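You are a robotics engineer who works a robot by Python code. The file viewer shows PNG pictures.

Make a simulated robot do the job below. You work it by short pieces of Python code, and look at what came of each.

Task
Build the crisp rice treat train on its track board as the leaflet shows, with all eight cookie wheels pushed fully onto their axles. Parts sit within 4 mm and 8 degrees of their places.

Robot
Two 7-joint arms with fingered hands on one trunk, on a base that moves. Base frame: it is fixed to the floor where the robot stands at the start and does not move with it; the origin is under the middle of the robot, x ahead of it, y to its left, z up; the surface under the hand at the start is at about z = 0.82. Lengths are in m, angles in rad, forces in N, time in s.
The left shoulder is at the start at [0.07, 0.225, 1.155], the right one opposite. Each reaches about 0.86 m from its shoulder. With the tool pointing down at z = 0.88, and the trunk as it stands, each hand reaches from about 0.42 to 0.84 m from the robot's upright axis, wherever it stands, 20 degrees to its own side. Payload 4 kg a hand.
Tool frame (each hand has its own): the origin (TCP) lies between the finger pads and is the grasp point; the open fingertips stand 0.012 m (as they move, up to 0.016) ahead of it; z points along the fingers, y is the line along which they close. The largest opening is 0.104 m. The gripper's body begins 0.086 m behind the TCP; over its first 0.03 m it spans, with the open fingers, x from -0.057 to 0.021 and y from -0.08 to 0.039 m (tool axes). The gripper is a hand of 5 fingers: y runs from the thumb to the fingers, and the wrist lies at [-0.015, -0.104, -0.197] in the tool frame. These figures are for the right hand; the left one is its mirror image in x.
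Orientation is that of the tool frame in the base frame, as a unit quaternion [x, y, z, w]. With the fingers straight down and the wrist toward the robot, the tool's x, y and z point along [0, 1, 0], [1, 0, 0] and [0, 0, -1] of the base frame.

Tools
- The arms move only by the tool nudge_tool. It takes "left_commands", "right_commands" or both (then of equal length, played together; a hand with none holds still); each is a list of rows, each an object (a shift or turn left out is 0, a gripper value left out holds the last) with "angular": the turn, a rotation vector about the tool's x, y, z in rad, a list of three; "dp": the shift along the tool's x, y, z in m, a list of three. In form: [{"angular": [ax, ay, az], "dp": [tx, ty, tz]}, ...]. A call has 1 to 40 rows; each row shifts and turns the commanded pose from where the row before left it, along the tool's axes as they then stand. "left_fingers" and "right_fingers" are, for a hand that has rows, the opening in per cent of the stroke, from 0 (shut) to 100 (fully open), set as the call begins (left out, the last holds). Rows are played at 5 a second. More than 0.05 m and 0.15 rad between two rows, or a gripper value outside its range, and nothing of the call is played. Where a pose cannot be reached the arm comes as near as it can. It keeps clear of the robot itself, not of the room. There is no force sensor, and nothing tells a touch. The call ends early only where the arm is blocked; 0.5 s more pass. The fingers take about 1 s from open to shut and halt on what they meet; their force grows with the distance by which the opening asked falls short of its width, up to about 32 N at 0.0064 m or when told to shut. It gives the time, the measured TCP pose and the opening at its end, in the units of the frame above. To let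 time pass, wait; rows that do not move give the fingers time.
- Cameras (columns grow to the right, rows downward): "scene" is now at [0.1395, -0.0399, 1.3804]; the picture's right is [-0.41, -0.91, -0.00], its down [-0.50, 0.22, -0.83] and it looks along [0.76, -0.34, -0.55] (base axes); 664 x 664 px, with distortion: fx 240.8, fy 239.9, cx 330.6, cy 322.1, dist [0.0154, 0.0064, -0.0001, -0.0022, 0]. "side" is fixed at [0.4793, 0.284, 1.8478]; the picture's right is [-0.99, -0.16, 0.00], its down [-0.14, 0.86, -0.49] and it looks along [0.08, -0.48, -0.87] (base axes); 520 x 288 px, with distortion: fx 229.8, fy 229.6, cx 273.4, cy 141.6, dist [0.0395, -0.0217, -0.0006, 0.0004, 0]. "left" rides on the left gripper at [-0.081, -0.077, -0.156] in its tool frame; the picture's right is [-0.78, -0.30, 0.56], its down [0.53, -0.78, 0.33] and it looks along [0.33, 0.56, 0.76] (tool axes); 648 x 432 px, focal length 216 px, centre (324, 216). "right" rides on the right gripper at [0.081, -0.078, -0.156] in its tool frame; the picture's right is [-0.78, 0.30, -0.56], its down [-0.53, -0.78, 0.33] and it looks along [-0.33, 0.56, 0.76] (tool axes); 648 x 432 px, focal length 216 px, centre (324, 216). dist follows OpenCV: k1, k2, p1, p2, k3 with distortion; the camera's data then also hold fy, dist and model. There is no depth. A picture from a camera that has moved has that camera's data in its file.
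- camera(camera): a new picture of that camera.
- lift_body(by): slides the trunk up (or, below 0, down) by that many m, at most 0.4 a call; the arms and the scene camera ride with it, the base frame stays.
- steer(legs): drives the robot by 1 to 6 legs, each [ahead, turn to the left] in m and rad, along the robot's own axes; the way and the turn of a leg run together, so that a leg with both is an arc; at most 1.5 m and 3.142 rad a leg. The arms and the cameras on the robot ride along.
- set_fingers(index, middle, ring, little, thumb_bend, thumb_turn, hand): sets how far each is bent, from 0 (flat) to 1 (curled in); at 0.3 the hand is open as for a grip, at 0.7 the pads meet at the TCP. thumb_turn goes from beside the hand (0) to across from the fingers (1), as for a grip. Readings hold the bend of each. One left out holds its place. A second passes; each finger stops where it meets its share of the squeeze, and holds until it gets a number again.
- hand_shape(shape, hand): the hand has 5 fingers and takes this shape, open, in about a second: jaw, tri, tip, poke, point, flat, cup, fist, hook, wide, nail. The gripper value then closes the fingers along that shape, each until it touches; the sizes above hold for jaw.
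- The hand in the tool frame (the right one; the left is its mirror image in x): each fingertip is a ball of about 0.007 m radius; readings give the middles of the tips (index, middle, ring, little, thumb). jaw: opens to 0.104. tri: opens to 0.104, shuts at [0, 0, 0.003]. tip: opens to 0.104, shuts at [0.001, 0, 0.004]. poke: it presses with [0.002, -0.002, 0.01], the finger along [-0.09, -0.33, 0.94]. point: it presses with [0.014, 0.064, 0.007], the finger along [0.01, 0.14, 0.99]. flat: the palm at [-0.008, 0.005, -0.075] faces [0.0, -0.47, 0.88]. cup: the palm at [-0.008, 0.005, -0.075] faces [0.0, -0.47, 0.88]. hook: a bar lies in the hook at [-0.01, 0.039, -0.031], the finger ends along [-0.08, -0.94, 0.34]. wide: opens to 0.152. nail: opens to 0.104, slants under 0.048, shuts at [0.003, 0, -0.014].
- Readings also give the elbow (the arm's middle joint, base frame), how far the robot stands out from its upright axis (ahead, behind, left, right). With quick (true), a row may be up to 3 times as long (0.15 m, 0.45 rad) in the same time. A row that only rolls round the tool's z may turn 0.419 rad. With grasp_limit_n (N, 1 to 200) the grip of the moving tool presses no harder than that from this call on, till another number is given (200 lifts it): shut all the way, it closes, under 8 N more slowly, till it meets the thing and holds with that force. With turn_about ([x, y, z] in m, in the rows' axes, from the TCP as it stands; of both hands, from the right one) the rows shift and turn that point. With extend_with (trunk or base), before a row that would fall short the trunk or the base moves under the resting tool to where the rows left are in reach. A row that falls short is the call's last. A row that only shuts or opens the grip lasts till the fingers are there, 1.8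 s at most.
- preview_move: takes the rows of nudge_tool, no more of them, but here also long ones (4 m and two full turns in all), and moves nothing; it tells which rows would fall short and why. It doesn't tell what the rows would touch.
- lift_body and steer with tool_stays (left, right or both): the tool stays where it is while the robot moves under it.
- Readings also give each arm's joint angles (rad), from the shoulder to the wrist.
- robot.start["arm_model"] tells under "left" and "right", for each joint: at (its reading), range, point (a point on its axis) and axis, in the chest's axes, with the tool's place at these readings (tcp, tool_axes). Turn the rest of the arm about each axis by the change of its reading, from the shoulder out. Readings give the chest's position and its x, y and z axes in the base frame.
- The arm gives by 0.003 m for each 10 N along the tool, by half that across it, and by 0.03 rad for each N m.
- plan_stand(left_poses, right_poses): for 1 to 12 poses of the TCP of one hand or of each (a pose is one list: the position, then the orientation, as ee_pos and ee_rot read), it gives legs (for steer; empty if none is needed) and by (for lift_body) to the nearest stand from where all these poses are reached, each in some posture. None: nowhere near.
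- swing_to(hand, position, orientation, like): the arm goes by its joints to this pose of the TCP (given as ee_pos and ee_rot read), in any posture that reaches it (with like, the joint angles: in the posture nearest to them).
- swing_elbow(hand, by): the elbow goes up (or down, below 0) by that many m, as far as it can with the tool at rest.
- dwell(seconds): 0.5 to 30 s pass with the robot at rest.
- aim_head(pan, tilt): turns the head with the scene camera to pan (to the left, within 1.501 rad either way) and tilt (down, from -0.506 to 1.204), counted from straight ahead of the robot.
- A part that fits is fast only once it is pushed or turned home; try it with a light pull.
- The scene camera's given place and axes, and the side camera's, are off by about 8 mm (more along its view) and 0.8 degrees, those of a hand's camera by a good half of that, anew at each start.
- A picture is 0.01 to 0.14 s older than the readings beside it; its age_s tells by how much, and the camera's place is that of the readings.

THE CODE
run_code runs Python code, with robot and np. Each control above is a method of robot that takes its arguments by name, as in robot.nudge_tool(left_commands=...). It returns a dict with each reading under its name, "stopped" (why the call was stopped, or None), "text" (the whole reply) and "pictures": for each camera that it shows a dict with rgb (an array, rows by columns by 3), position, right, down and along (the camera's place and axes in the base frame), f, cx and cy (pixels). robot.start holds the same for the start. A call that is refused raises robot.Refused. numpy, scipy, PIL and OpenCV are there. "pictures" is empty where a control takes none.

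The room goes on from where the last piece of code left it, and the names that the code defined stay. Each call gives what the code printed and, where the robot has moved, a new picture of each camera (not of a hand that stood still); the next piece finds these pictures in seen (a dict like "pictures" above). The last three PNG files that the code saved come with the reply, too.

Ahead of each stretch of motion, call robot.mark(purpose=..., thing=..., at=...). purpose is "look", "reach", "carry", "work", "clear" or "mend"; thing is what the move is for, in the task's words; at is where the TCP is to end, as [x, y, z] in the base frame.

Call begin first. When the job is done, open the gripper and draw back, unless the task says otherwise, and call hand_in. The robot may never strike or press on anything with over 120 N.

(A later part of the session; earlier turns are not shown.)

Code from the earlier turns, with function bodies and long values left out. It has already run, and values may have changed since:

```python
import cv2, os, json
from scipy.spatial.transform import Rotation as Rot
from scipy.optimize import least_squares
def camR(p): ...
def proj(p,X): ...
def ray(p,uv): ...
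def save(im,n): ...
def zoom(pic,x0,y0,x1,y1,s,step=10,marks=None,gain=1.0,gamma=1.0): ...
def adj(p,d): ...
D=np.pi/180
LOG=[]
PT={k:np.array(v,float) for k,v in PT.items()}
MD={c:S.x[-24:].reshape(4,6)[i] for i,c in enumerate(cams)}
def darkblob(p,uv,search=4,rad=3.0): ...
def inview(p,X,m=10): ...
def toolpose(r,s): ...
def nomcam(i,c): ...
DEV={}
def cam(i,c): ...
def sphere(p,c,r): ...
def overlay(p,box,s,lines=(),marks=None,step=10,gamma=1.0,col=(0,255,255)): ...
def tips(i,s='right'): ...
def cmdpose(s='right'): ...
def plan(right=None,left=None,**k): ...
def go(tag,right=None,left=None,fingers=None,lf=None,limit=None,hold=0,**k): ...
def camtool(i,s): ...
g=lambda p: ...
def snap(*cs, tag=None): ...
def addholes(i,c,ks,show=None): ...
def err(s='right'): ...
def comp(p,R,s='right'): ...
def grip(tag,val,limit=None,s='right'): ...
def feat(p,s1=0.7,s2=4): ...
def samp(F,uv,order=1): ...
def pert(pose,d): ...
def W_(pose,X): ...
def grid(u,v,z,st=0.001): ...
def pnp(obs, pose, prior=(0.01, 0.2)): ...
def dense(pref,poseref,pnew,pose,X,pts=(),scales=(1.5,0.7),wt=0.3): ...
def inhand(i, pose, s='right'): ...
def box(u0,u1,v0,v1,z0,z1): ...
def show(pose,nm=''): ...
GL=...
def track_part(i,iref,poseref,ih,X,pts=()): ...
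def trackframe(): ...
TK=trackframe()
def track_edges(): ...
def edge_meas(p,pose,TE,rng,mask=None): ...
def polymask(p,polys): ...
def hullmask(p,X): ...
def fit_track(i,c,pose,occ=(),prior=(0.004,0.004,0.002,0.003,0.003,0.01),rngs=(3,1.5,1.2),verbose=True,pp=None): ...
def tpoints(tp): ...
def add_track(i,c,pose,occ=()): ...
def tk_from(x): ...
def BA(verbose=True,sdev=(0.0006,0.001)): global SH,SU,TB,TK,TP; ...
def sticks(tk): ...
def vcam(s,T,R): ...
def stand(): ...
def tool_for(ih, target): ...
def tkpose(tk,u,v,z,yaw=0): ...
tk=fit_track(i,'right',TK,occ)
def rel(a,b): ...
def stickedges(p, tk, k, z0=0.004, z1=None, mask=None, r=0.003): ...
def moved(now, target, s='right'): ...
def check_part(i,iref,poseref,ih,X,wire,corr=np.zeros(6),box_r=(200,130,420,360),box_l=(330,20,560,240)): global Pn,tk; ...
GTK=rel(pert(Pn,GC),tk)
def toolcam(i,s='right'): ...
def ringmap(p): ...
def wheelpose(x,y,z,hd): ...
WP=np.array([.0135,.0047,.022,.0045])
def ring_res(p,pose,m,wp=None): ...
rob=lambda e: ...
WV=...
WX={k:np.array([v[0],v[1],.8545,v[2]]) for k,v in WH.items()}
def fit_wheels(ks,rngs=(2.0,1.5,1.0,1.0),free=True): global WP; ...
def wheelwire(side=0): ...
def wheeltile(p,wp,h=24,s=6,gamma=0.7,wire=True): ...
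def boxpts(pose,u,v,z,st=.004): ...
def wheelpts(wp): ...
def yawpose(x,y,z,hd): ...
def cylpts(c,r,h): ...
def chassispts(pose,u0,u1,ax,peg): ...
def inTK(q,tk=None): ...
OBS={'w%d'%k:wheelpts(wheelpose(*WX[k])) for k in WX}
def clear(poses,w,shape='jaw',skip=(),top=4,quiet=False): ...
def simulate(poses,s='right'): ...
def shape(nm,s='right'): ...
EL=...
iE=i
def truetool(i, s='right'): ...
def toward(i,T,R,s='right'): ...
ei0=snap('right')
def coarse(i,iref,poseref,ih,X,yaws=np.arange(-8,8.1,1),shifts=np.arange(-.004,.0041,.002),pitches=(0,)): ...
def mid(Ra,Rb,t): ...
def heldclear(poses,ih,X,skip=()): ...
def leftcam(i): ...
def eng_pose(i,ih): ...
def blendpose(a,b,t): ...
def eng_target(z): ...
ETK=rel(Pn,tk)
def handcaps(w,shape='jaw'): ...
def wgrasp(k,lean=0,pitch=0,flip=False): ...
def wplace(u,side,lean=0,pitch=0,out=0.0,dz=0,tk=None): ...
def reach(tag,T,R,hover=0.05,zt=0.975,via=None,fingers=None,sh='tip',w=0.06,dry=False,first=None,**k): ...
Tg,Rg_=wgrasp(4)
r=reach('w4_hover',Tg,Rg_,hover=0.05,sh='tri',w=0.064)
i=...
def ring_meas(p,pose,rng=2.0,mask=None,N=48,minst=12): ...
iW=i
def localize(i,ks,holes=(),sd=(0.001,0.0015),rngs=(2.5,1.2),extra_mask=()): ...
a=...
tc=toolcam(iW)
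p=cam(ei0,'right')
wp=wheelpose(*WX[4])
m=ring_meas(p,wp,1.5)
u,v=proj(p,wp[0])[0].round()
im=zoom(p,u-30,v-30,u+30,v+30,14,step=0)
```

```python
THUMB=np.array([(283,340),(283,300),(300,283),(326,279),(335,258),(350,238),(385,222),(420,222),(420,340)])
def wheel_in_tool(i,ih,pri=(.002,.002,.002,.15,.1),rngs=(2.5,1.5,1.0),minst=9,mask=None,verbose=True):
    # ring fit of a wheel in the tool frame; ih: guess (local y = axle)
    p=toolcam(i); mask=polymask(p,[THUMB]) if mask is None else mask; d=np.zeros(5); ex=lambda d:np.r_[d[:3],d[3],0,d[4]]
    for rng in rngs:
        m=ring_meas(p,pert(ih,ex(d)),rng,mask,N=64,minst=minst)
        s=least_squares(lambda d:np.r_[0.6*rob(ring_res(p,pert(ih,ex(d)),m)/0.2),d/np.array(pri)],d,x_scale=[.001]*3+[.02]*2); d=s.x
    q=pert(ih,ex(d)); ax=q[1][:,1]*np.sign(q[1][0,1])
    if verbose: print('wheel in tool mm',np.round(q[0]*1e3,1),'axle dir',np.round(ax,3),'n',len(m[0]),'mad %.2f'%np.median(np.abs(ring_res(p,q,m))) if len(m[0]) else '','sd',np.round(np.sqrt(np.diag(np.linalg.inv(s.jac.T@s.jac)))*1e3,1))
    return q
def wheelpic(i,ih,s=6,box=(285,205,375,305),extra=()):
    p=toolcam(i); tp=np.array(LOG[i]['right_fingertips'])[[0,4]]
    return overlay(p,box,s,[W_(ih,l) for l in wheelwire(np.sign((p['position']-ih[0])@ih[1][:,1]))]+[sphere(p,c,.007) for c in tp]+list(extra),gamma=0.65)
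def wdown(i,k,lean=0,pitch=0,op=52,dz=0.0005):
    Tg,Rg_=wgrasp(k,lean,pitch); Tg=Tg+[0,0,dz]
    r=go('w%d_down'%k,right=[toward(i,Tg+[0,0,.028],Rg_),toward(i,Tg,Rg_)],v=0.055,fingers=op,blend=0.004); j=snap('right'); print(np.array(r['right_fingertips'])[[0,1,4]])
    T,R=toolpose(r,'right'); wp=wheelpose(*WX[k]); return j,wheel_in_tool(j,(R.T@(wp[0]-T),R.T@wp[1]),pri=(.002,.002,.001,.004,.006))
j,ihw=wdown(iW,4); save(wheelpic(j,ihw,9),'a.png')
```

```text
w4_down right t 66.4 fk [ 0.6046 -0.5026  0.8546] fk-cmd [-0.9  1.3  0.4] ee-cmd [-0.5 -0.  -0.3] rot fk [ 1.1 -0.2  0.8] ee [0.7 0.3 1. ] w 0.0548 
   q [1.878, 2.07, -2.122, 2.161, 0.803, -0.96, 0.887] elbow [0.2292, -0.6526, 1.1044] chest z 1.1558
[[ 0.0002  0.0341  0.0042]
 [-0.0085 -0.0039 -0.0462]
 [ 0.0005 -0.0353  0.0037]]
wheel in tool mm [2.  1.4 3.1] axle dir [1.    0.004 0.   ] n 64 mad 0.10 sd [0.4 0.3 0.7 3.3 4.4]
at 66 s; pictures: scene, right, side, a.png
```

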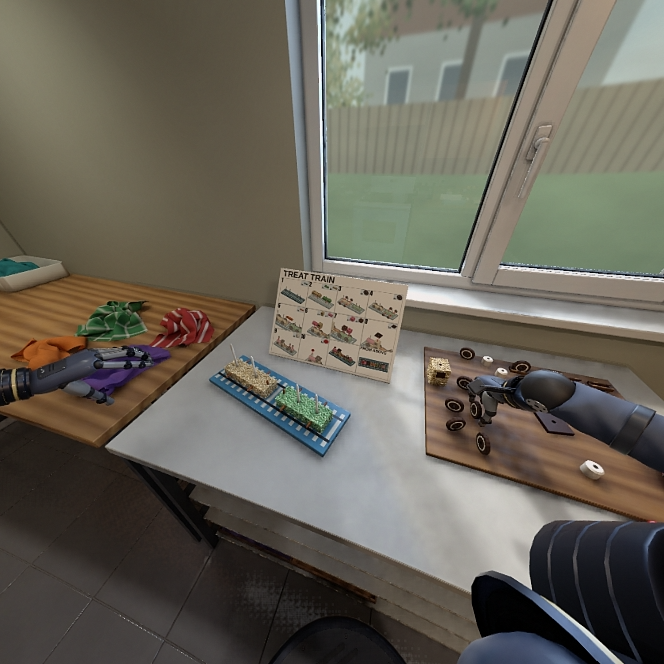

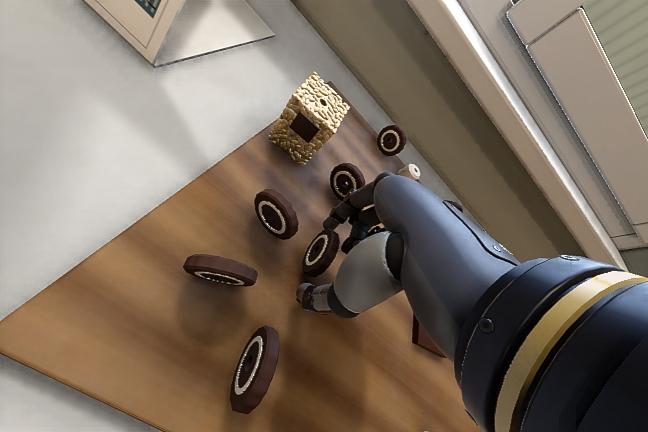

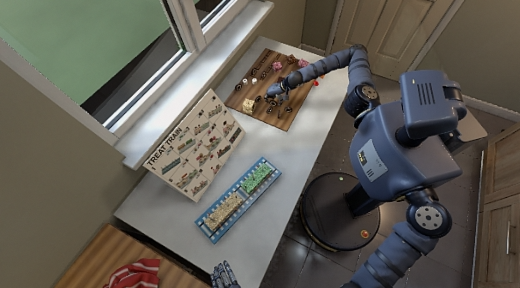

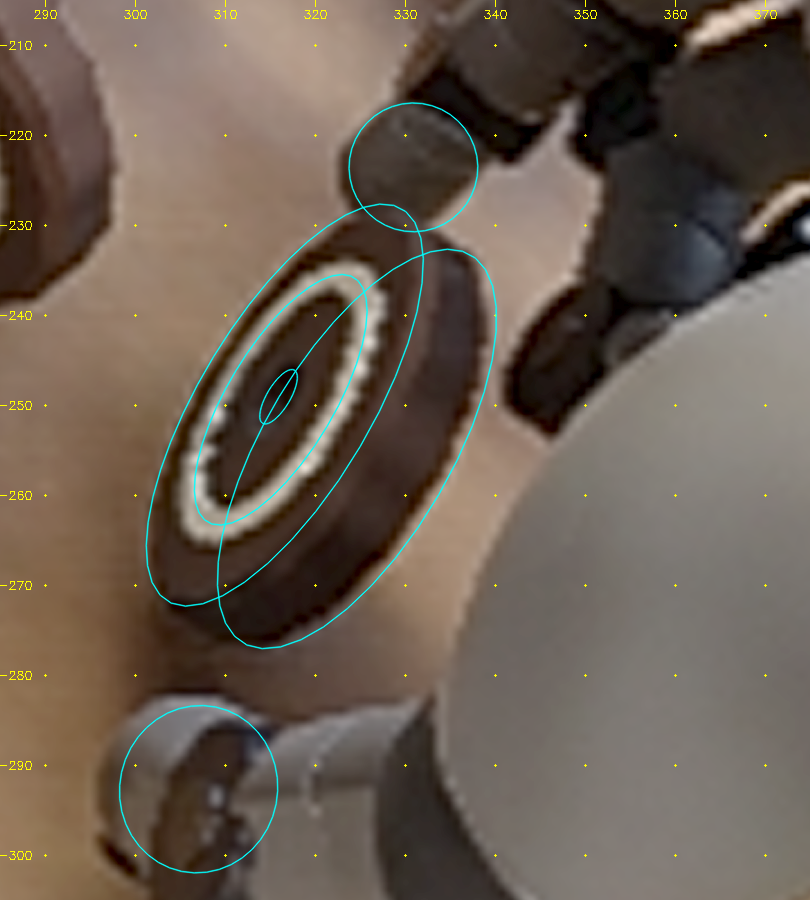

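```python
r=grip('w4_close',0,limit=14); j1=snap('right')
ih1=wheel_in_tool(j1,ihw); save(np.hstack([wheelpic(j,ihw,7),wheelpic(j1,ih1,7)]),'a.png')
```

```text
w4_close right t 67.9 fk [ 0.6047 -0.503   0.8548] fk-cmd [-0.9  0.9  0.6] ee-cmd [-0.4 -0.1 -0.1] rot fk [-1.3  0.4  1.3] ee [-0.8 -1.   1. ] w 0.037 
   q [1.878, 2.07, -2.121, 2.161, 0.803, -0.962, 0.885] elbow [0.2292, -0.6526, 1.1044] chest z 1.1558
   tips [[-0.0014, 0.025, 0.0044], [-0.0082, -0.0045, -0.0527], [-0.0246, -0.0071, -0.0597], [-0.0355, -0.0073, -0.0657], [0.0, -0.0271, 0.0038]] [0.55, 0.97, 0.98, 0.99, 0.55, 1.0]
wheel in tool mm [1.6 0.1 2.2] axle dir [1.    0.009 0.003] n 64 mad 0.09 sd [0.5 0.4 0.9 6.4 6.4]
at 68 s; pictures: scene, right, side, a.png
```

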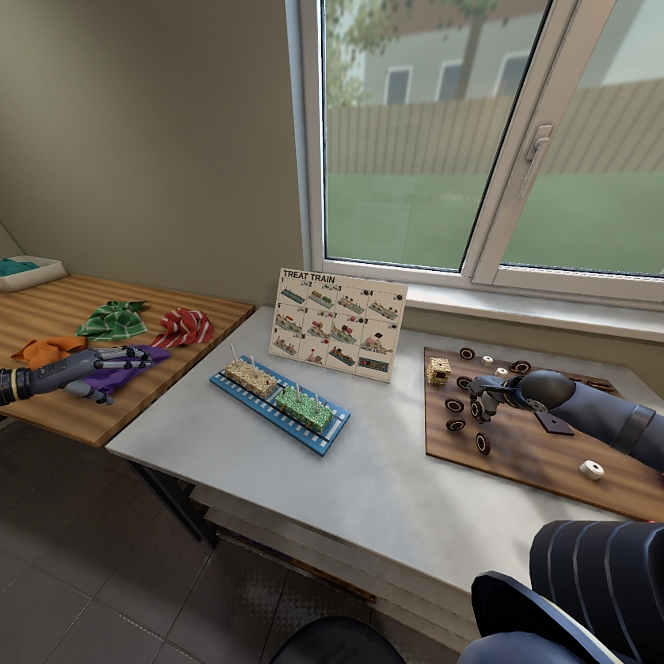

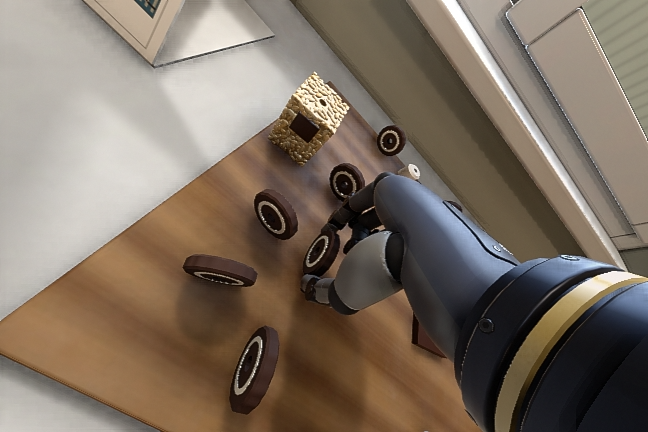

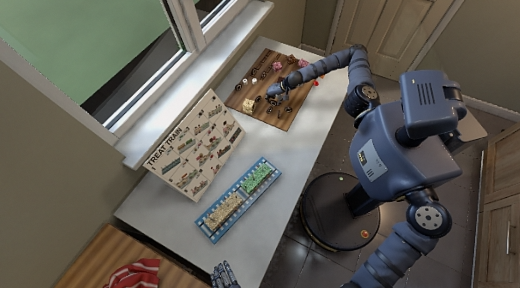

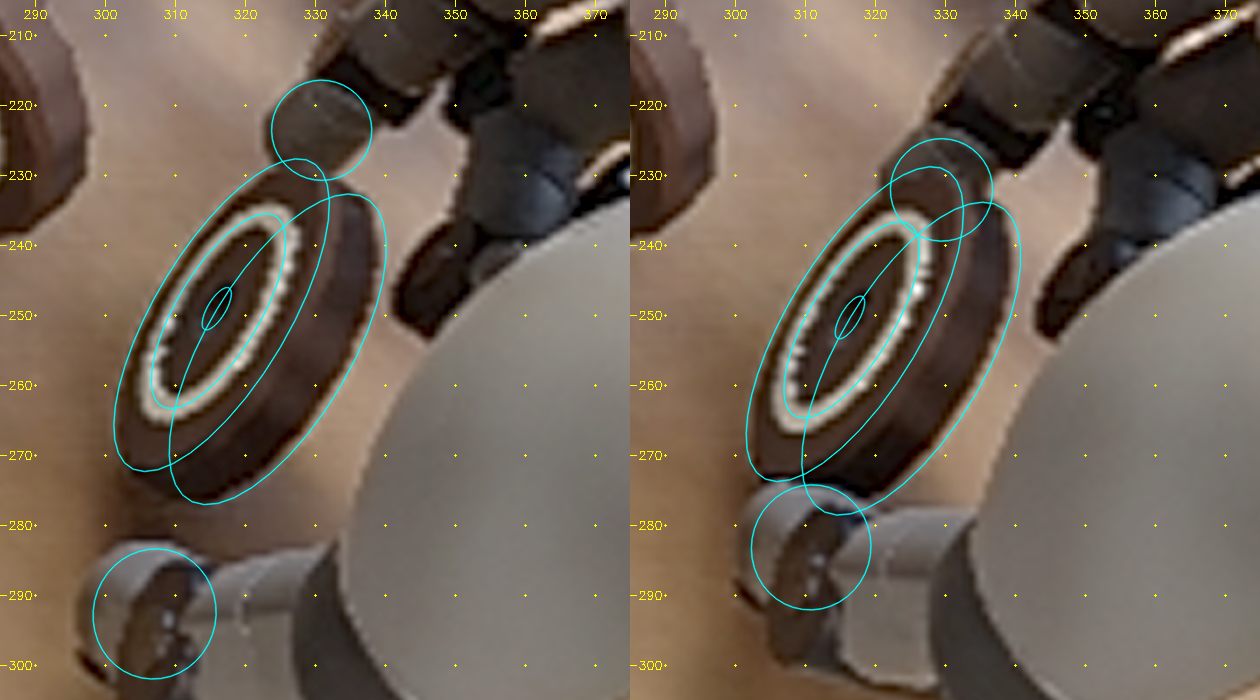

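```python
robot.mark(purpose='carry',thing='cookie wheel (engine, rear, far side)',at=[0.726,0.058,0.863])
c,Rc=cmdpose(); r=go('w4_lift',right=[(c+[0,0,.06],Rc)],v=0.1); j2=snap('right'); print(np.array(r['right_fingertips'])[[0,1,4]])
ih2=wheel_in_tool(j2,ih1); save(np.hstack([wheelpic(j1,ih1,7),wheelpic(j2,ih2,7)]),'a.png'); OBS.pop('w4')
```

```text
w4_lift right t 69.6 fk [ 0.6052 -0.5038  0.9143] fk-cmd [-0.4  0.4  0.1] ee-cmd [ 0.5 -1.   1.1] rot fk [-0.5  1.  -1.9] ee [-0.8 -1.   1. ] w 0.0371 
   q [1.888, 2.086, -1.911, 2.208, 0.972, -1.129, 0.784] elbow [0.2301, -0.6524, 1.1022] chest z 1.1537
[[-0.0014  0.025   0.0044]
 [-0.0092 -0.003  -0.0597]
 [ 0.     -0.0271  0.0038]]
wheel in tool mm [1.9 0.2 1.8] axle dir [1.    0.016 0.006] n 64 mad 0.07 sd [0.4 0.4 0.9 6.  6. ]
at 70 s; pictures: scene, right, side, a.png
```

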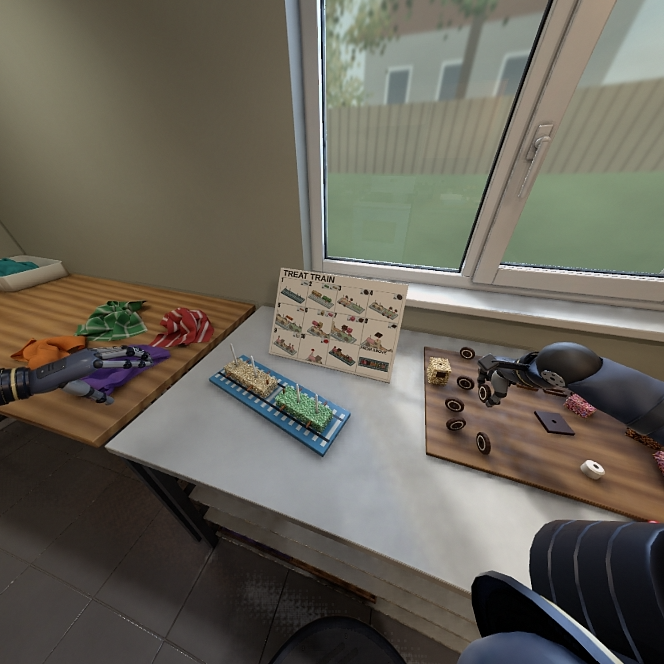

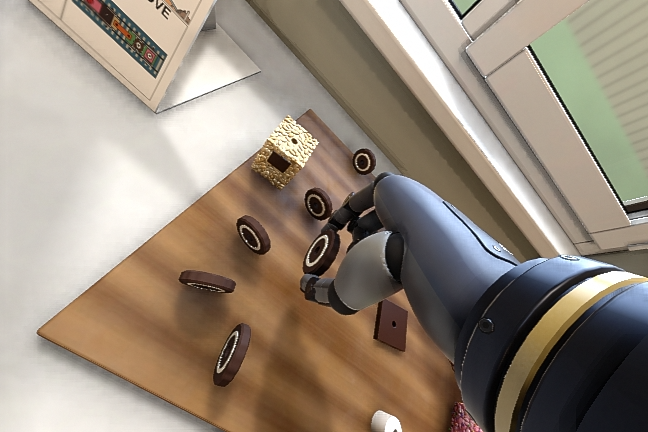

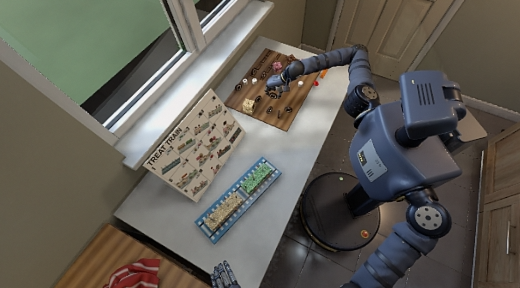

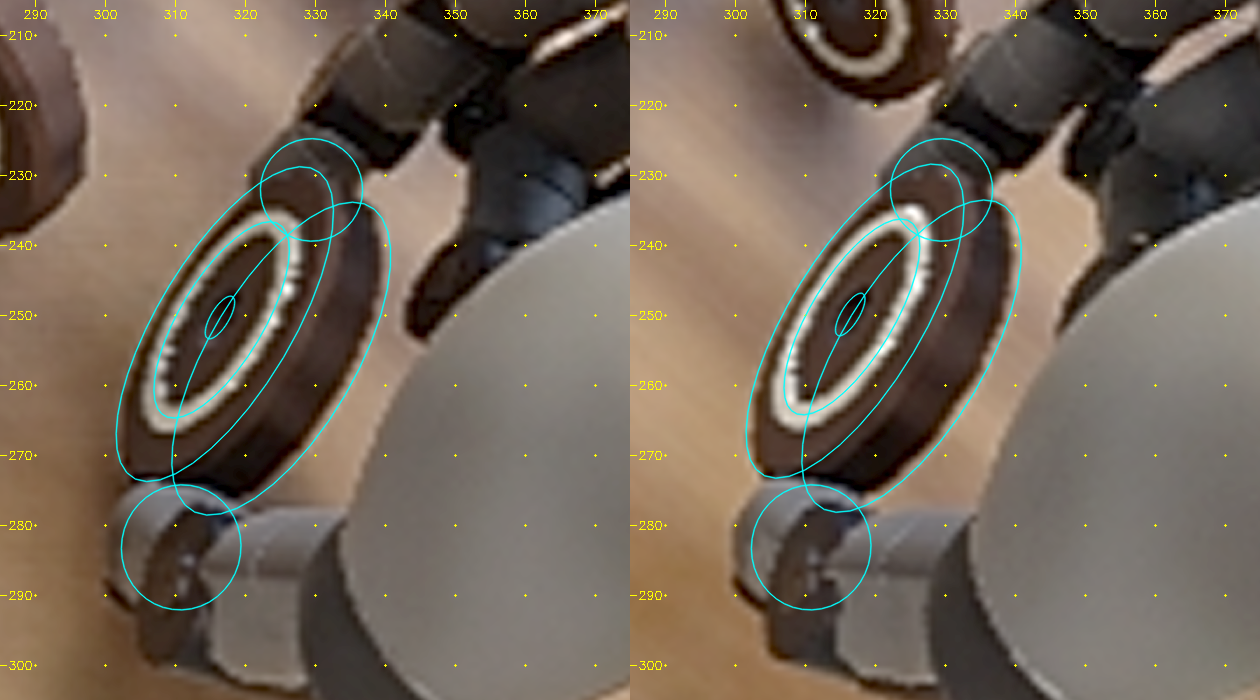

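```python
def wheel_ref(j,k,others,holes=()):
    # wheel in the tool frame before closing, from the static neighbours and the wheel's own ring
    localize(j,list(others)+[k],holes,extra_mask=[THUMB,np.array([(320,215),(345,180),(400,165),(400,260),(345,255),(338,228)])]); q=inhand(j,wheelpose(*WX[k])); print('static',np.round(q[0]*1e3,1)); return q
def raypri(ih,sray=.0006,slat=.002):
    return ih
def wheel_in_tool(i,ih,zref=None,sz=.0005,pri=(.002,.002,.002,.15,.1),rngs=(2.5,1.5,1.0),minst=9,mask=None,verbose=True):
    p=toolcam(i); mask=polymask(p,[THUMB]) if mask is None else mask; d=np.zeros(5); ex=lambda d:np.r_[d[:3],d[3],0,d[4]]
    rr=ih[0]-p['position']; rr/=np.linalg.norm(rr)
    for rng in rngs:
        m=ring_meas(p,pert(ih,ex(d)),rng,mask,N=64,minst=minst)
        f=lambda d:np.r_[0.6*rob(ring_res(p,pert(ih,ex(d)),m)/0.2),d/np.array(pri),[] if zref is None else [((pert(ih,ex(d))[0]-zref[0])@zref[1][:,2])/sz]]
        s=least_squares(f,d,x_scale=[.001]*3+[.02]*2); d=s.x
    q=pert(ih,ex(d)); ax=q[1][:,1]*np.sign(q[1][0,1])
    if verbose: print('wheel in tool mm',np.round(q[0]*1e3,1),'axle dir',np.round(ax,3),'n',len(m[0]),'mad %.2f'%np.median(np.abs(ring_res(p,q,m))) if len(m[0]) else '','sd',np.round(np.sqrt(np.diag(np.linalg.inv(s.jac.T@s.jac)))*1e3,1))
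    return q
ZR=wheel_ref(j,4,[1,3,6],['cab']); ih2=wheel_in_tool(j2,ih1,ZR)
def wheel_tool(ih,centre,axis,R0):
    # tool pose near R0 that puts the held wheel's centre and axle on the given line
    a=R0@ih[1][:,1]; axis=np.array(axis)*np.sign(a@axis); w=np.cross(a,axis); R=Rot.from_rotvec(w/max(np.linalg.norm(w),1e-9)*np.arcsin(min(1,np.linalg.norm(w)))).as_matrix()@R0
    return np.array(centre)-R@ih[0],R
AXL={'eR':('E',-.0947),'eF':('E',-.0049),'gF':('G',.0248),'gR':('G',-.059)}
def axle(nm,side,v,tk=None,dz=0):
    q=inTK(ETK if AXL[nm][0]=='E' else GTK,tk); return W_(q,[AXL[nm][1],side*v,-.0052+dz])[0],q[1][:,1]
def wcarry(tag,nm,side,ih,lean=0,pitch=0,v0=.056,dry=False,zt=.975,first=None):
    c,Rc=cmdpose(); R0=wplace(0,side,lean,pitch)[1]; T,R=wheel_tool(ih,*axle(nm,side,v0,dz=.001),R0); T2=wheel_tool(ih,*axle(nm,side,v0+.012),R0)[0]
    top_=np.r_[T2[:2],zt-.01]; wp=list(first or [])+[(np.r_[c[:2]+(top_[:2]-c[:2])*.08,zt-.01],mid(Rc,R,.08)),(np.r_[(c[:2]+top_[:2])/2+[-.03,0],zt+.005],mid(Rc,R,.6)),(top_,R),(T2+[0,0,.03],R),(T,R)]
    pl=plan(wp,blend=0.02)['right']; print(len(pl),'rows'); m=clear(pl[1:],.04,'tip'); simulate(pl); heldclear(pl[1:],ih,wheelpts((np.zeros(3),np.eye(3))))
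    if dry or m<0.002: print('not played'); return None
    return go(tag,right=wp,blend=0.02)
r=wcarry('w4_carry','eR',-1,ih2,dry=True)
```

```text
localize [ 1.3  0.1  0.5 -0.5  1.8  1.3] {1: (47, 0.11), 3: (48, 0.13), 6: (48, 0.08), 4: (48, 0.12)}
static [2.  1.2 2.9]
wheel in tool mm [1.4 0.7 2.7] axle dir [1.    0.014 0.003] n 64 mad 0.08 sd [0.2 0.2 0.4 5.4 5.9]
18 rows
clear mm [('engine', 17.7, 2), ('s1', 32.9, 15), ('wagon', 54.5, 13), ('s0', 61.3, 0)]
ik err 0.0000 margin 0.25 [ 1.24  0.44 -1.27  1.18  1.17 -0.95  0.12] elbow z 1.06
held clear mm [('engine', 8.0), ('s1', 49.4), ('w3', 50.0), ('wagon', 67.9)]
not played
at 70 s; pictures: none, as the robot has not moved
```

```python
def wcarry(tag,nm,side,ih,lean=0,pitch=0,v0=.056,dry=False,zt=.975,first=None):
    c,Rc=cmdpose(); R0=wplace(0,side,lean,pitch)[1]; T,R=wheel_tool(ih,*axle(nm,side,v0,dz=.002),R0); T2=wheel_tool(ih,*axle(nm,side,v0+.012),R0)[0]
    top_=np.r_[T2[:2],zt-.01]; wp=list(first or [])+[(np.r_[c[:2]+(top_[:2]-c[:2])*.08,zt-.01],mid(Rc,R,.08)),(np.r_[(c[:2]+top_[:2])/2+[-.03,0],zt+.005],mid(Rc,R,.6)),(top_,R),(T2+[0,0,.03],R),(T,R)]
    pl=plan(wp,blend=0.02,ease=3)['right']; print(len(pl),'rows'); m=clear(pl[1:],.04,'tip'); simulate(pl); heldclear(pl[1:],ih,wheelpts((np.zeros(3),np.eye(3))))
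    if dry or m<0.002: print('not played'); return None
    return go(tag,right=wp,blend=0.02,ease=3)
WON={}
def occl(tk=None): return [W_(inTK(ETK,tk),np.vstack(EL)),W_(inTK(GTK,tk),np.vstack(GL))]+[wheelpts(inTK(q,tk)) for q in WON.values()]+list(EXTRA_OCC)
EXTRA_OCC=[]
def wlook(i,nm,side,ih,zref,s=6,sz=.0005):
    global tk,Wn
    ih=wheel_in_tool(i,ih,zref,sz); p=cam(i,'right'); T,R=toolpose(LOG[i],'right'); Wn=(T+R@ih[0],R@ih[1])
    tk=fit_track(i,'right',TK,occl()+[wheelpts(Wn)]); q=rel(Wn,inTK(ETK if AXL[nm][0]=='E' else GTK,tk)); ax=q[1][:,1]*np.sign(q[1][1,1])
    print('wheel vs axle mm: along track %.1f  v %.1f  height %.1f'%((q[0][0]-AXL[nm][1])*1e3,q[0][1]*1e3,(q[0][2]+.0052)*1e3),' tilt deg yaw %.1f roll %.1f'%(ax[0]/D,ax[2]/D))
    wire=[W_(inTK(ETK,tk),l) for l in EL[6:8]]+[W_(inTK(GTK,tk),l) for l in GL[6:8]]+sticks(tk)+[W_(Wn,l) for l in wheelwire(np.sign((p['position']-Wn[0])@Wn[1][:,1]))]
    a=overlay(p,(240,190,380,310),s,wire,gamma=0.7)
    if 'left' in LOG[i]['seen']:
        pl=leftcam(i); Wl=inTK(rel(Wn,tk)); u,v=proj(pl,Wl[0])[0].round(); b=overlay(pl,(u-36,v-36,u+36,v+36),s*120/72,[W_(Wl,l) for l in wheelwire(1)]+sticks(TK),gamma=0.7); h=min(len(a),len(b)); a=np.hstack([a[:h],b[:h]])
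    save(a,'a.png'); return ih
r=wcarry('w4_carry','eR',-1,ih2); i=snap('right','left'); ih3=wlook(i,'eR',-1,ih2,ZR)
```

```text
19 rows
clear mm [('engine', 17.8, 2), ('s1', 33.0, 15), ('wagon', 54.8, 13), ('w3', 58.6, 2)]
ik err 0.0000 margin 0.25 [ 1.23  0.44 -1.26  1.19  1.16 -0.96  0.12] elbow z 1.06
held clear mm [('engine', 8.0), ('w3', 44.8), ('s1', 49.4), ('w2', 64.4)]
w4_carry right t 73.9 fk [0.7497 0.0435 0.8634] fk-cmd [ 0.8  1.5 -0.2] ee-cmd [0.9 1.5 0.7] rot fk [ 4.8  0.4 -0.8] ee [ 5.  -0.8 -1. ] w 0.0363 
   q [1.532, 0.449, -1.817, 1.178, 1.52, -0.672, 0.204] elbow [0.5633, -0.3182, 1.1391] chest z 1.1541
wheel in tool mm [0.6 0.3 2.7] axle dir [ 1.    -0.008  0.008] n 64 mad 0.08 sd [0.2 0.2 0.4 5.8 6.1]
track 33 right n 96 mad 0.07 d mm/mrad [ 0.7  1.6 -1.4  1.1 -1.   1.2] bias [ 0.03 -0.03 -0.45] sd [0.  0.1 0.2 2.5 1.4 0.6]
wheel vs axle mm: along track 0.7  v -58.1  height 3.3  tilt deg yaw -1.1 roll -0.2
at 74 s; pictures: scene, right, side, a.png
```

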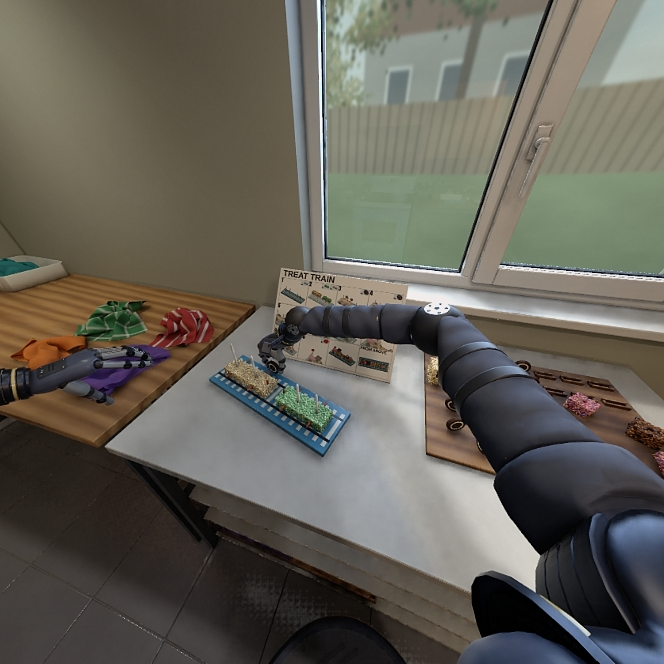

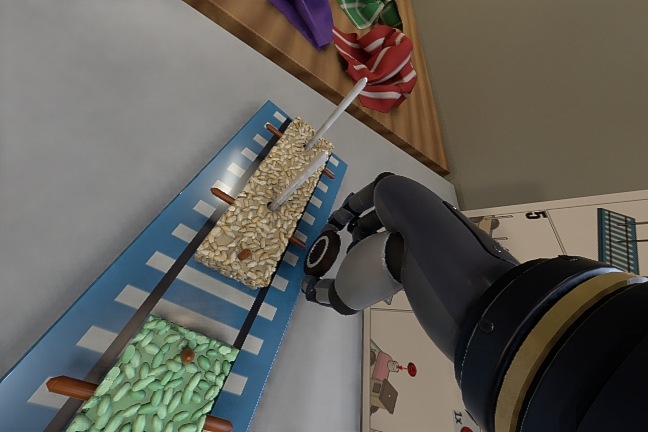

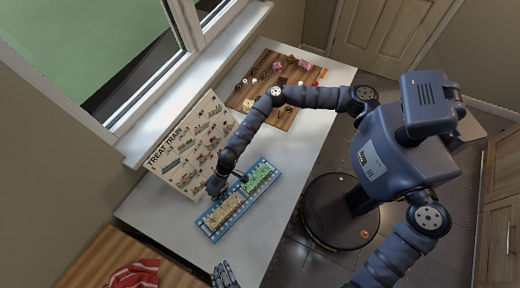

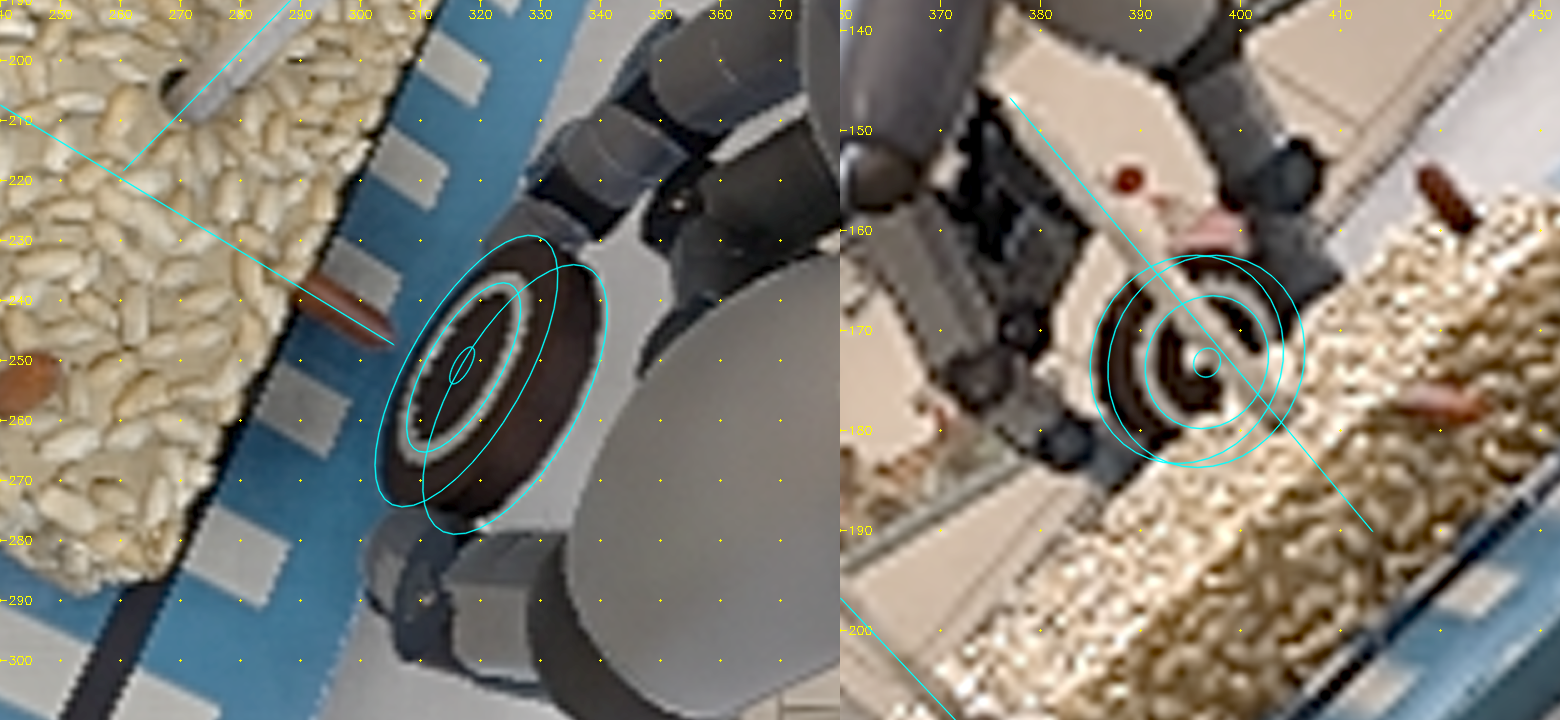

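```python
def wmove(nm,side,v,gain=1.0,rot=1.0,du=0,dz=0):
    # commanded pose that takes the seen wheel (Wn, seen against tk) to offset v on the axle
    c,ax=axle(nm,side,v,tk); c=c+inTK(ETK,tk)[1]@[du,0,dz]; e=c-Wn[0]; e=ax*(e@ax)+gain*(e-ax*(e@ax))
    a=Wn[1][:,1]*np.sign(Wn[1][:,1]@ax); dR=Rot.from_rotvec(np.cross(a,ax)*rot).as_matrix()
    return moved(Wn,(Wn[0]+e,dR@Wn[1]))
r=go('w4_align',right=[wmove('eR',-1,.0505,rot=.6)],v=0.02,nmin=3); i=snap('right','left'); ih3=wlook(i,'eR',-1,ih3,ZR)
```

```text
w4_align right t 75.3 fk [0.7422 0.0475 0.8614] fk-cmd [0.  1.7 1. ] ee-cmd [0.6 1.1 1.1] rot fk [ 3.1 -3.1  3.7] ee [2.7 0.2 4.5] w 0.0366 
   q [1.536, 0.447, -1.829, 1.208, 1.478, -0.667, 0.267] elbow [0.5633, -0.3182, 1.1391] chest z 1.1541
wheel in tool mm [0.9 0.2 2.6] axle dir [ 1.    -0.005  0.006] n 60 mad 0.08 sd [0.2 0.2 0.4 5.7 6.5]
track 34 right n 98 mad 0.07 d mm/mrad [ 1.2  1.8 -1.1  0.7 -0.9  1.6] bias [ 0.03 -0.   -0.42] sd [0.  0.1 0.2 2.4 1.2 0.6]
wheel vs axle mm: along track -0.6  v -49.6  height 0.9  tilt deg yaw -0.5 roll -0.2
at 75 s; pictures: scene, right, side, a.png
```

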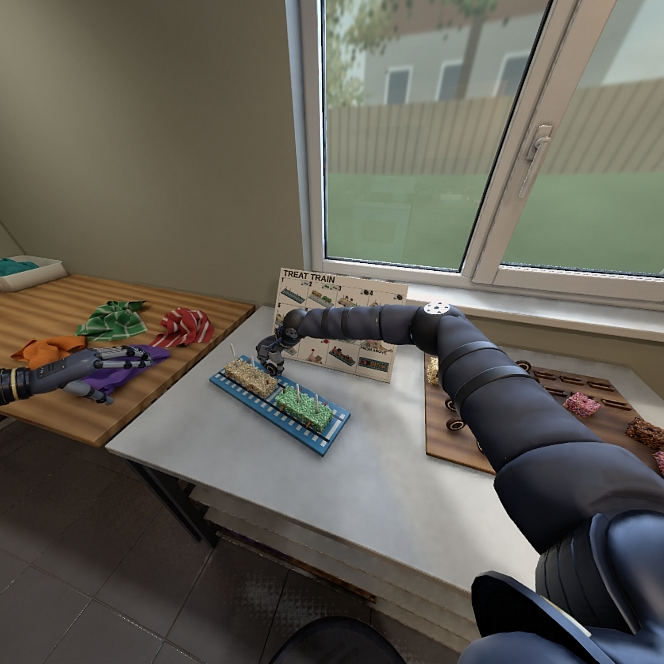

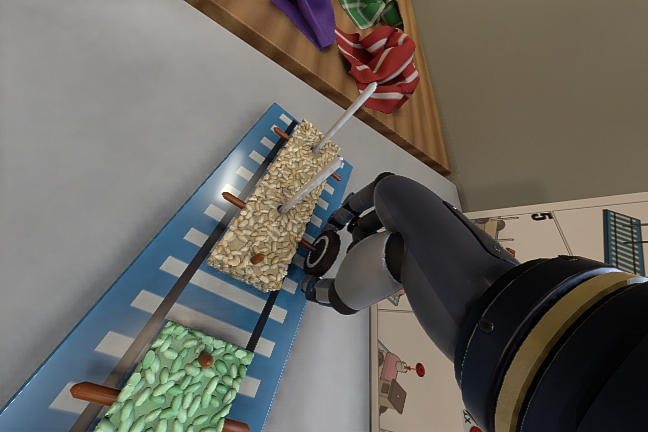

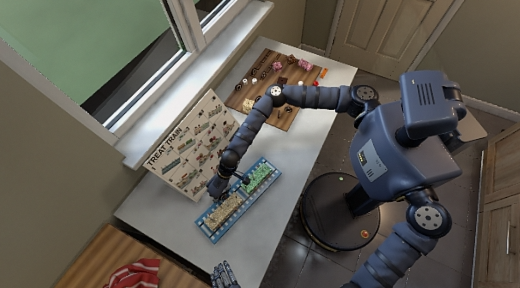

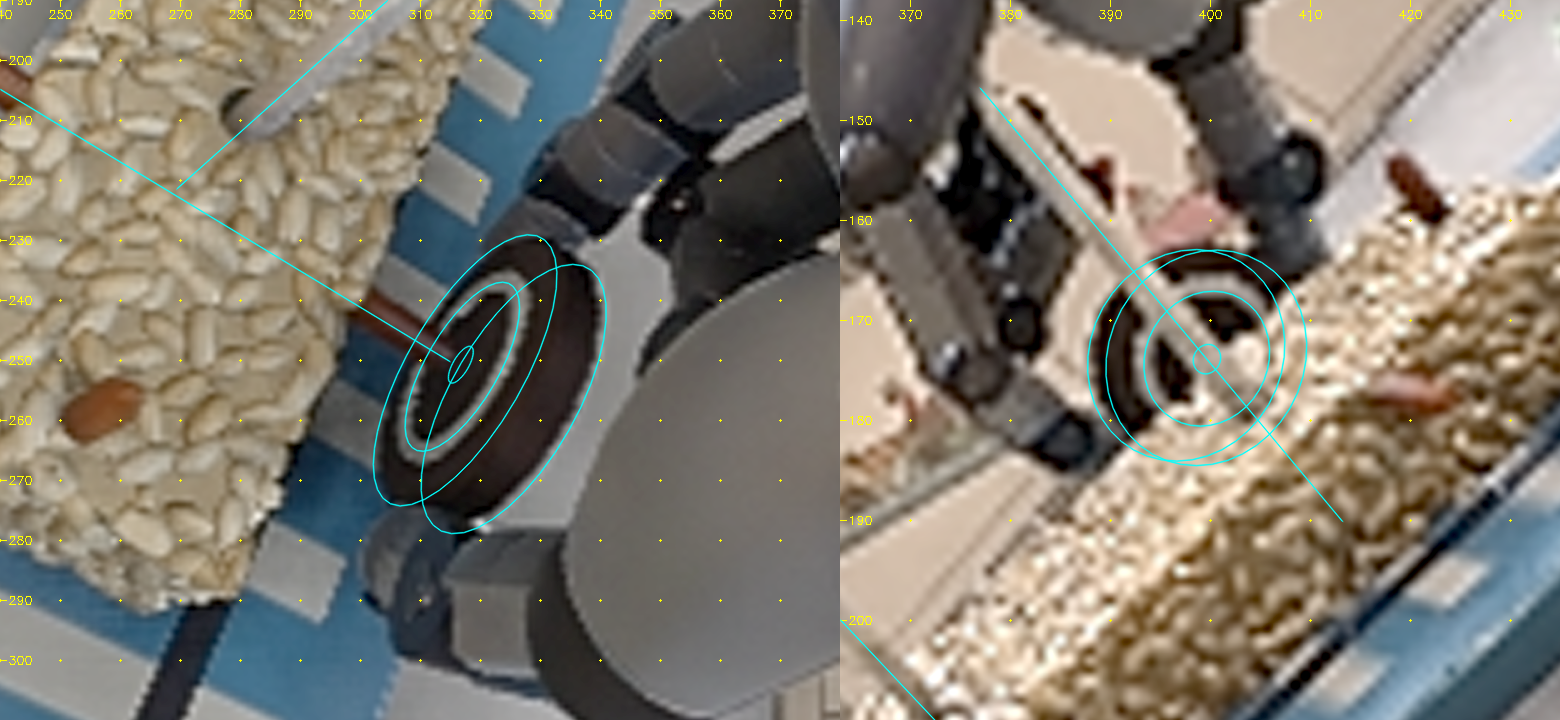

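```python
robot.mark(purpose='work',thing='cookie wheel (engine, rear, far side)',at=[0.726,0.058,0.862])
r=go('w4_on',right=[wmove('eR',-1,.0485,gain=.8,rot=0),wmove('eR',-1,.039,gain=.8,rot=0)],v=0.012,blend=0.001); i=snap('right','left'); ih4=wlook(i,'eR',-1,ih3,ZR)
def tk_left(i):
    DEV[(i,'left')]=np.zeros(6); p=leftcam(i); q=nomcam(i,'left'); q=adj(q,MD['left']); d=np.r_[camR(q).T@(p['position']-q['position']),Rot.from_matrix(camR(q).T@camR(p)).as_rotvec()]; DEV[(i,'left')]=d
    return fit_track(i,'left',TK,occl(),prior=(.004,.004,.0005,.001,.001,.01))
tk_left(i);
```

```text
w4_on right t 77.0 fk [0.7341 0.0532 0.8604] fk-cmd [0.5 1.3 0.7] ee-cmd [-0.6  0.1  2.6] rot fk [ 3.1 -2.1  2.7] ee [ 3.4 -4.2  2.6] w 0.0365 
   q [1.538, 0.44, -1.834, 1.23, 1.447, -0.668, 0.314] elbow [0.5611, -0.3162, 1.1411] chest z 1.1541
wheel in tool mm [0.9 0.2 2.6] axle dir [ 1.    -0.006  0.007] n 54 mad 0.11 sd [0.2 0.2 0.4 6.9 6.9]
track 35 right n 95 mad 0.06 d mm/mrad [ 1.1  1.7 -1.2  0.7 -0.7  1.3] bias [ 0.03 -0.02 -0.44] sd [0.  0.1 0.2 2.5 1.3 0.7]
wheel vs axle mm: along track -0.2  v -39.6  height 0.1  tilt deg yaw -0.6 roll -0.1
track 35 left n 196 mad 0.11 d mm/mrad [-0.1  0.2 -0.4  0.  -0.1  0.8] bias [ 0.22  0.04 -0.04] sd [0.2 0.3 0.2 1.  0.7 1.6]
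at 77 s; pictures: scene, right, side, a.png
```

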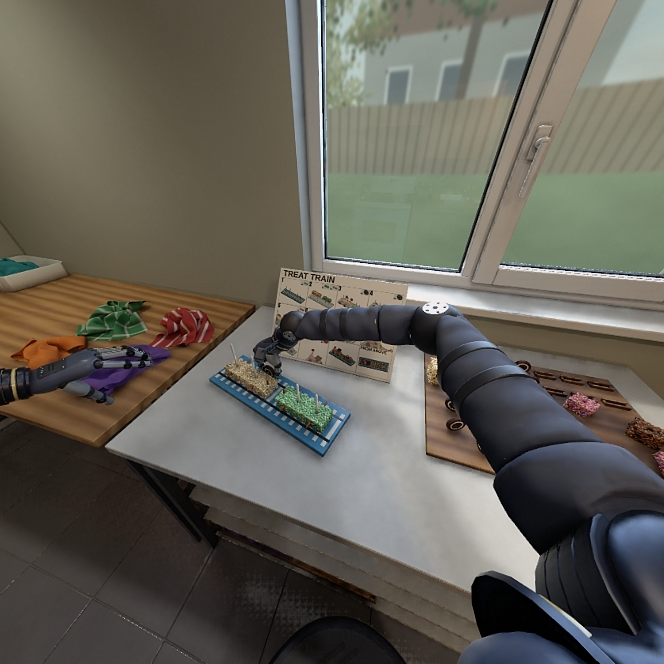

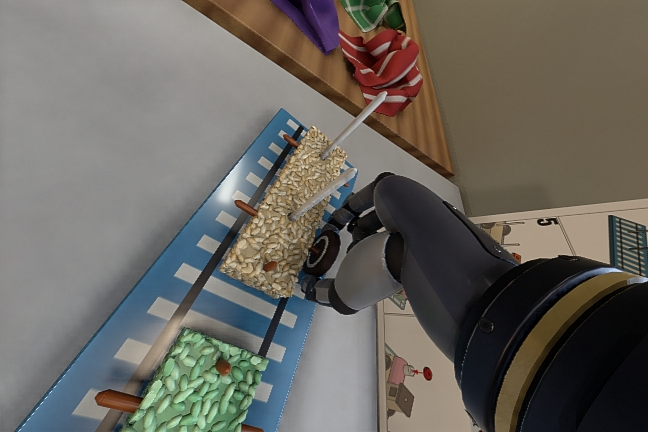

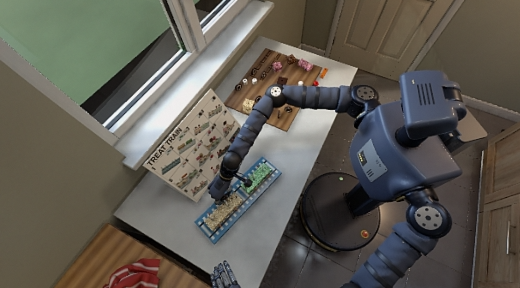

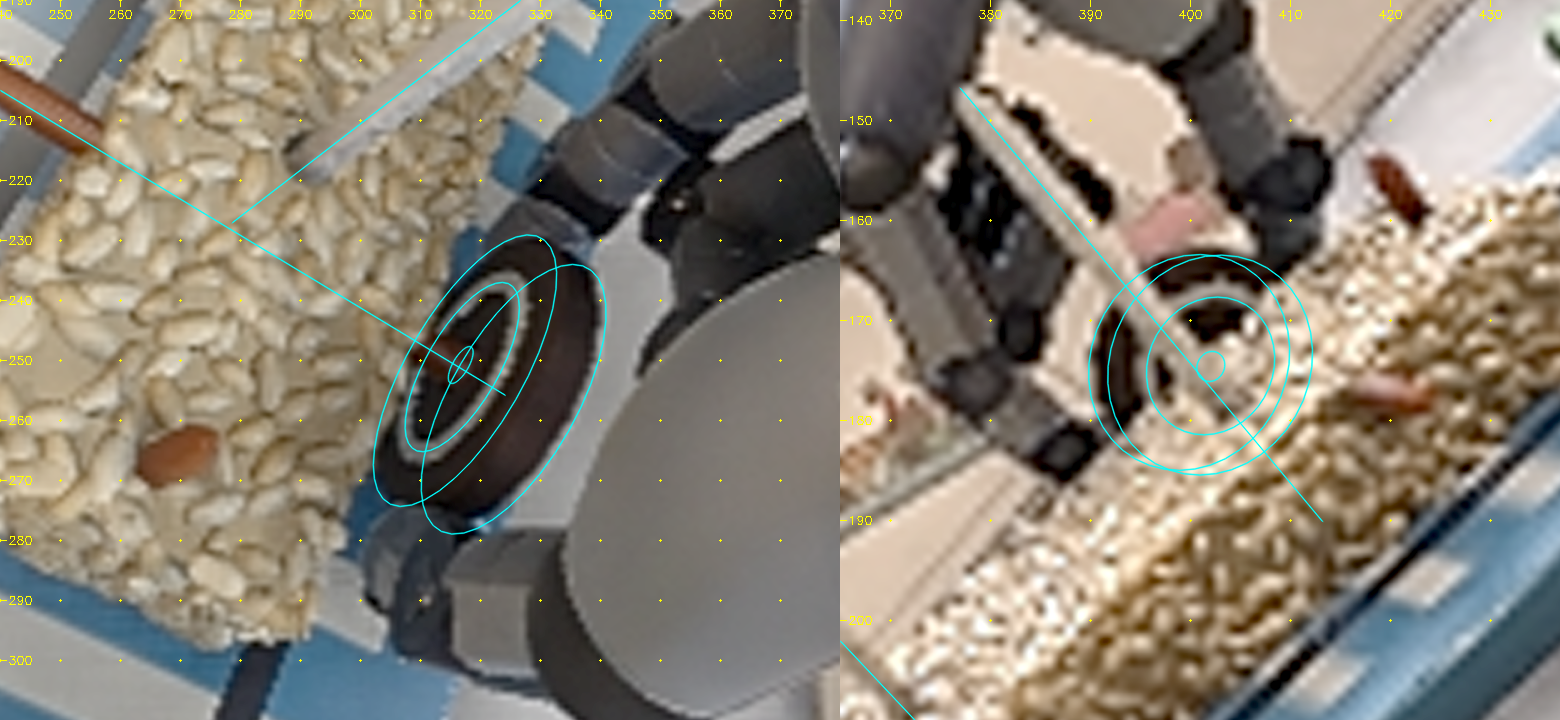

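```python
r=go('w4_push',right=[wmove('eR',-1,.0315,gain=.5,rot=0)],v=0.012,nmin=3); i=snap('right','left'); ih5=wlook(i,'eR',-1,ih4,ZR); tk_left(i); print(np.array(r['right_fingertips'])[[0,4]])
```

```text
w4_push right t 78.4 fk [0.7281 0.0571 0.8598] fk-cmd [1.1 0.8 0.1] ee-cmd [1.7 2.  1.8] rot fk [ 2.8 -3.2  2.4] ee [ 3.4 -4.2  2.6] w 0.0365 
   q [1.541, 0.435, -1.84, 1.248, 1.422, -0.668, 0.351] elbow [0.5612, -0.3162, 1.1401] chest z 1.1541
wheel in tool mm [0.1 0.7 2.8] axle dir [ 0.999 -0.007  0.034] n 32 mad 0.06 sd [ 0.4  0.4  0.5 20.9  8.8]
track 36 right n 88 mad 0.07 d mm/mrad [ 0.9  1.4 -1.9  0.5 -0.4  1.6] bias [ 0.04  0.04 -0.44] sd [0.  0.1 0.2 2.6 1.3 0.8]
wheel vs axle mm: along track 0.4  v -32.8  height -0.1  tilt deg yaw -0.6 roll -1.8
track 36 left n 197 mad 0.11 d mm/mrad [-0.1  0.3 -0.4 -0.  -0.1  0.9] bias [ 0.18  0.04 -0.04] sd [0.1 0.3 0.2 1.  0.7 1.6]
[[-0.0002  0.0255  0.0036]
 [ 0.0004 -0.0269  0.0032]]
at 78 s; pictures: scene, right, side, a.png
```

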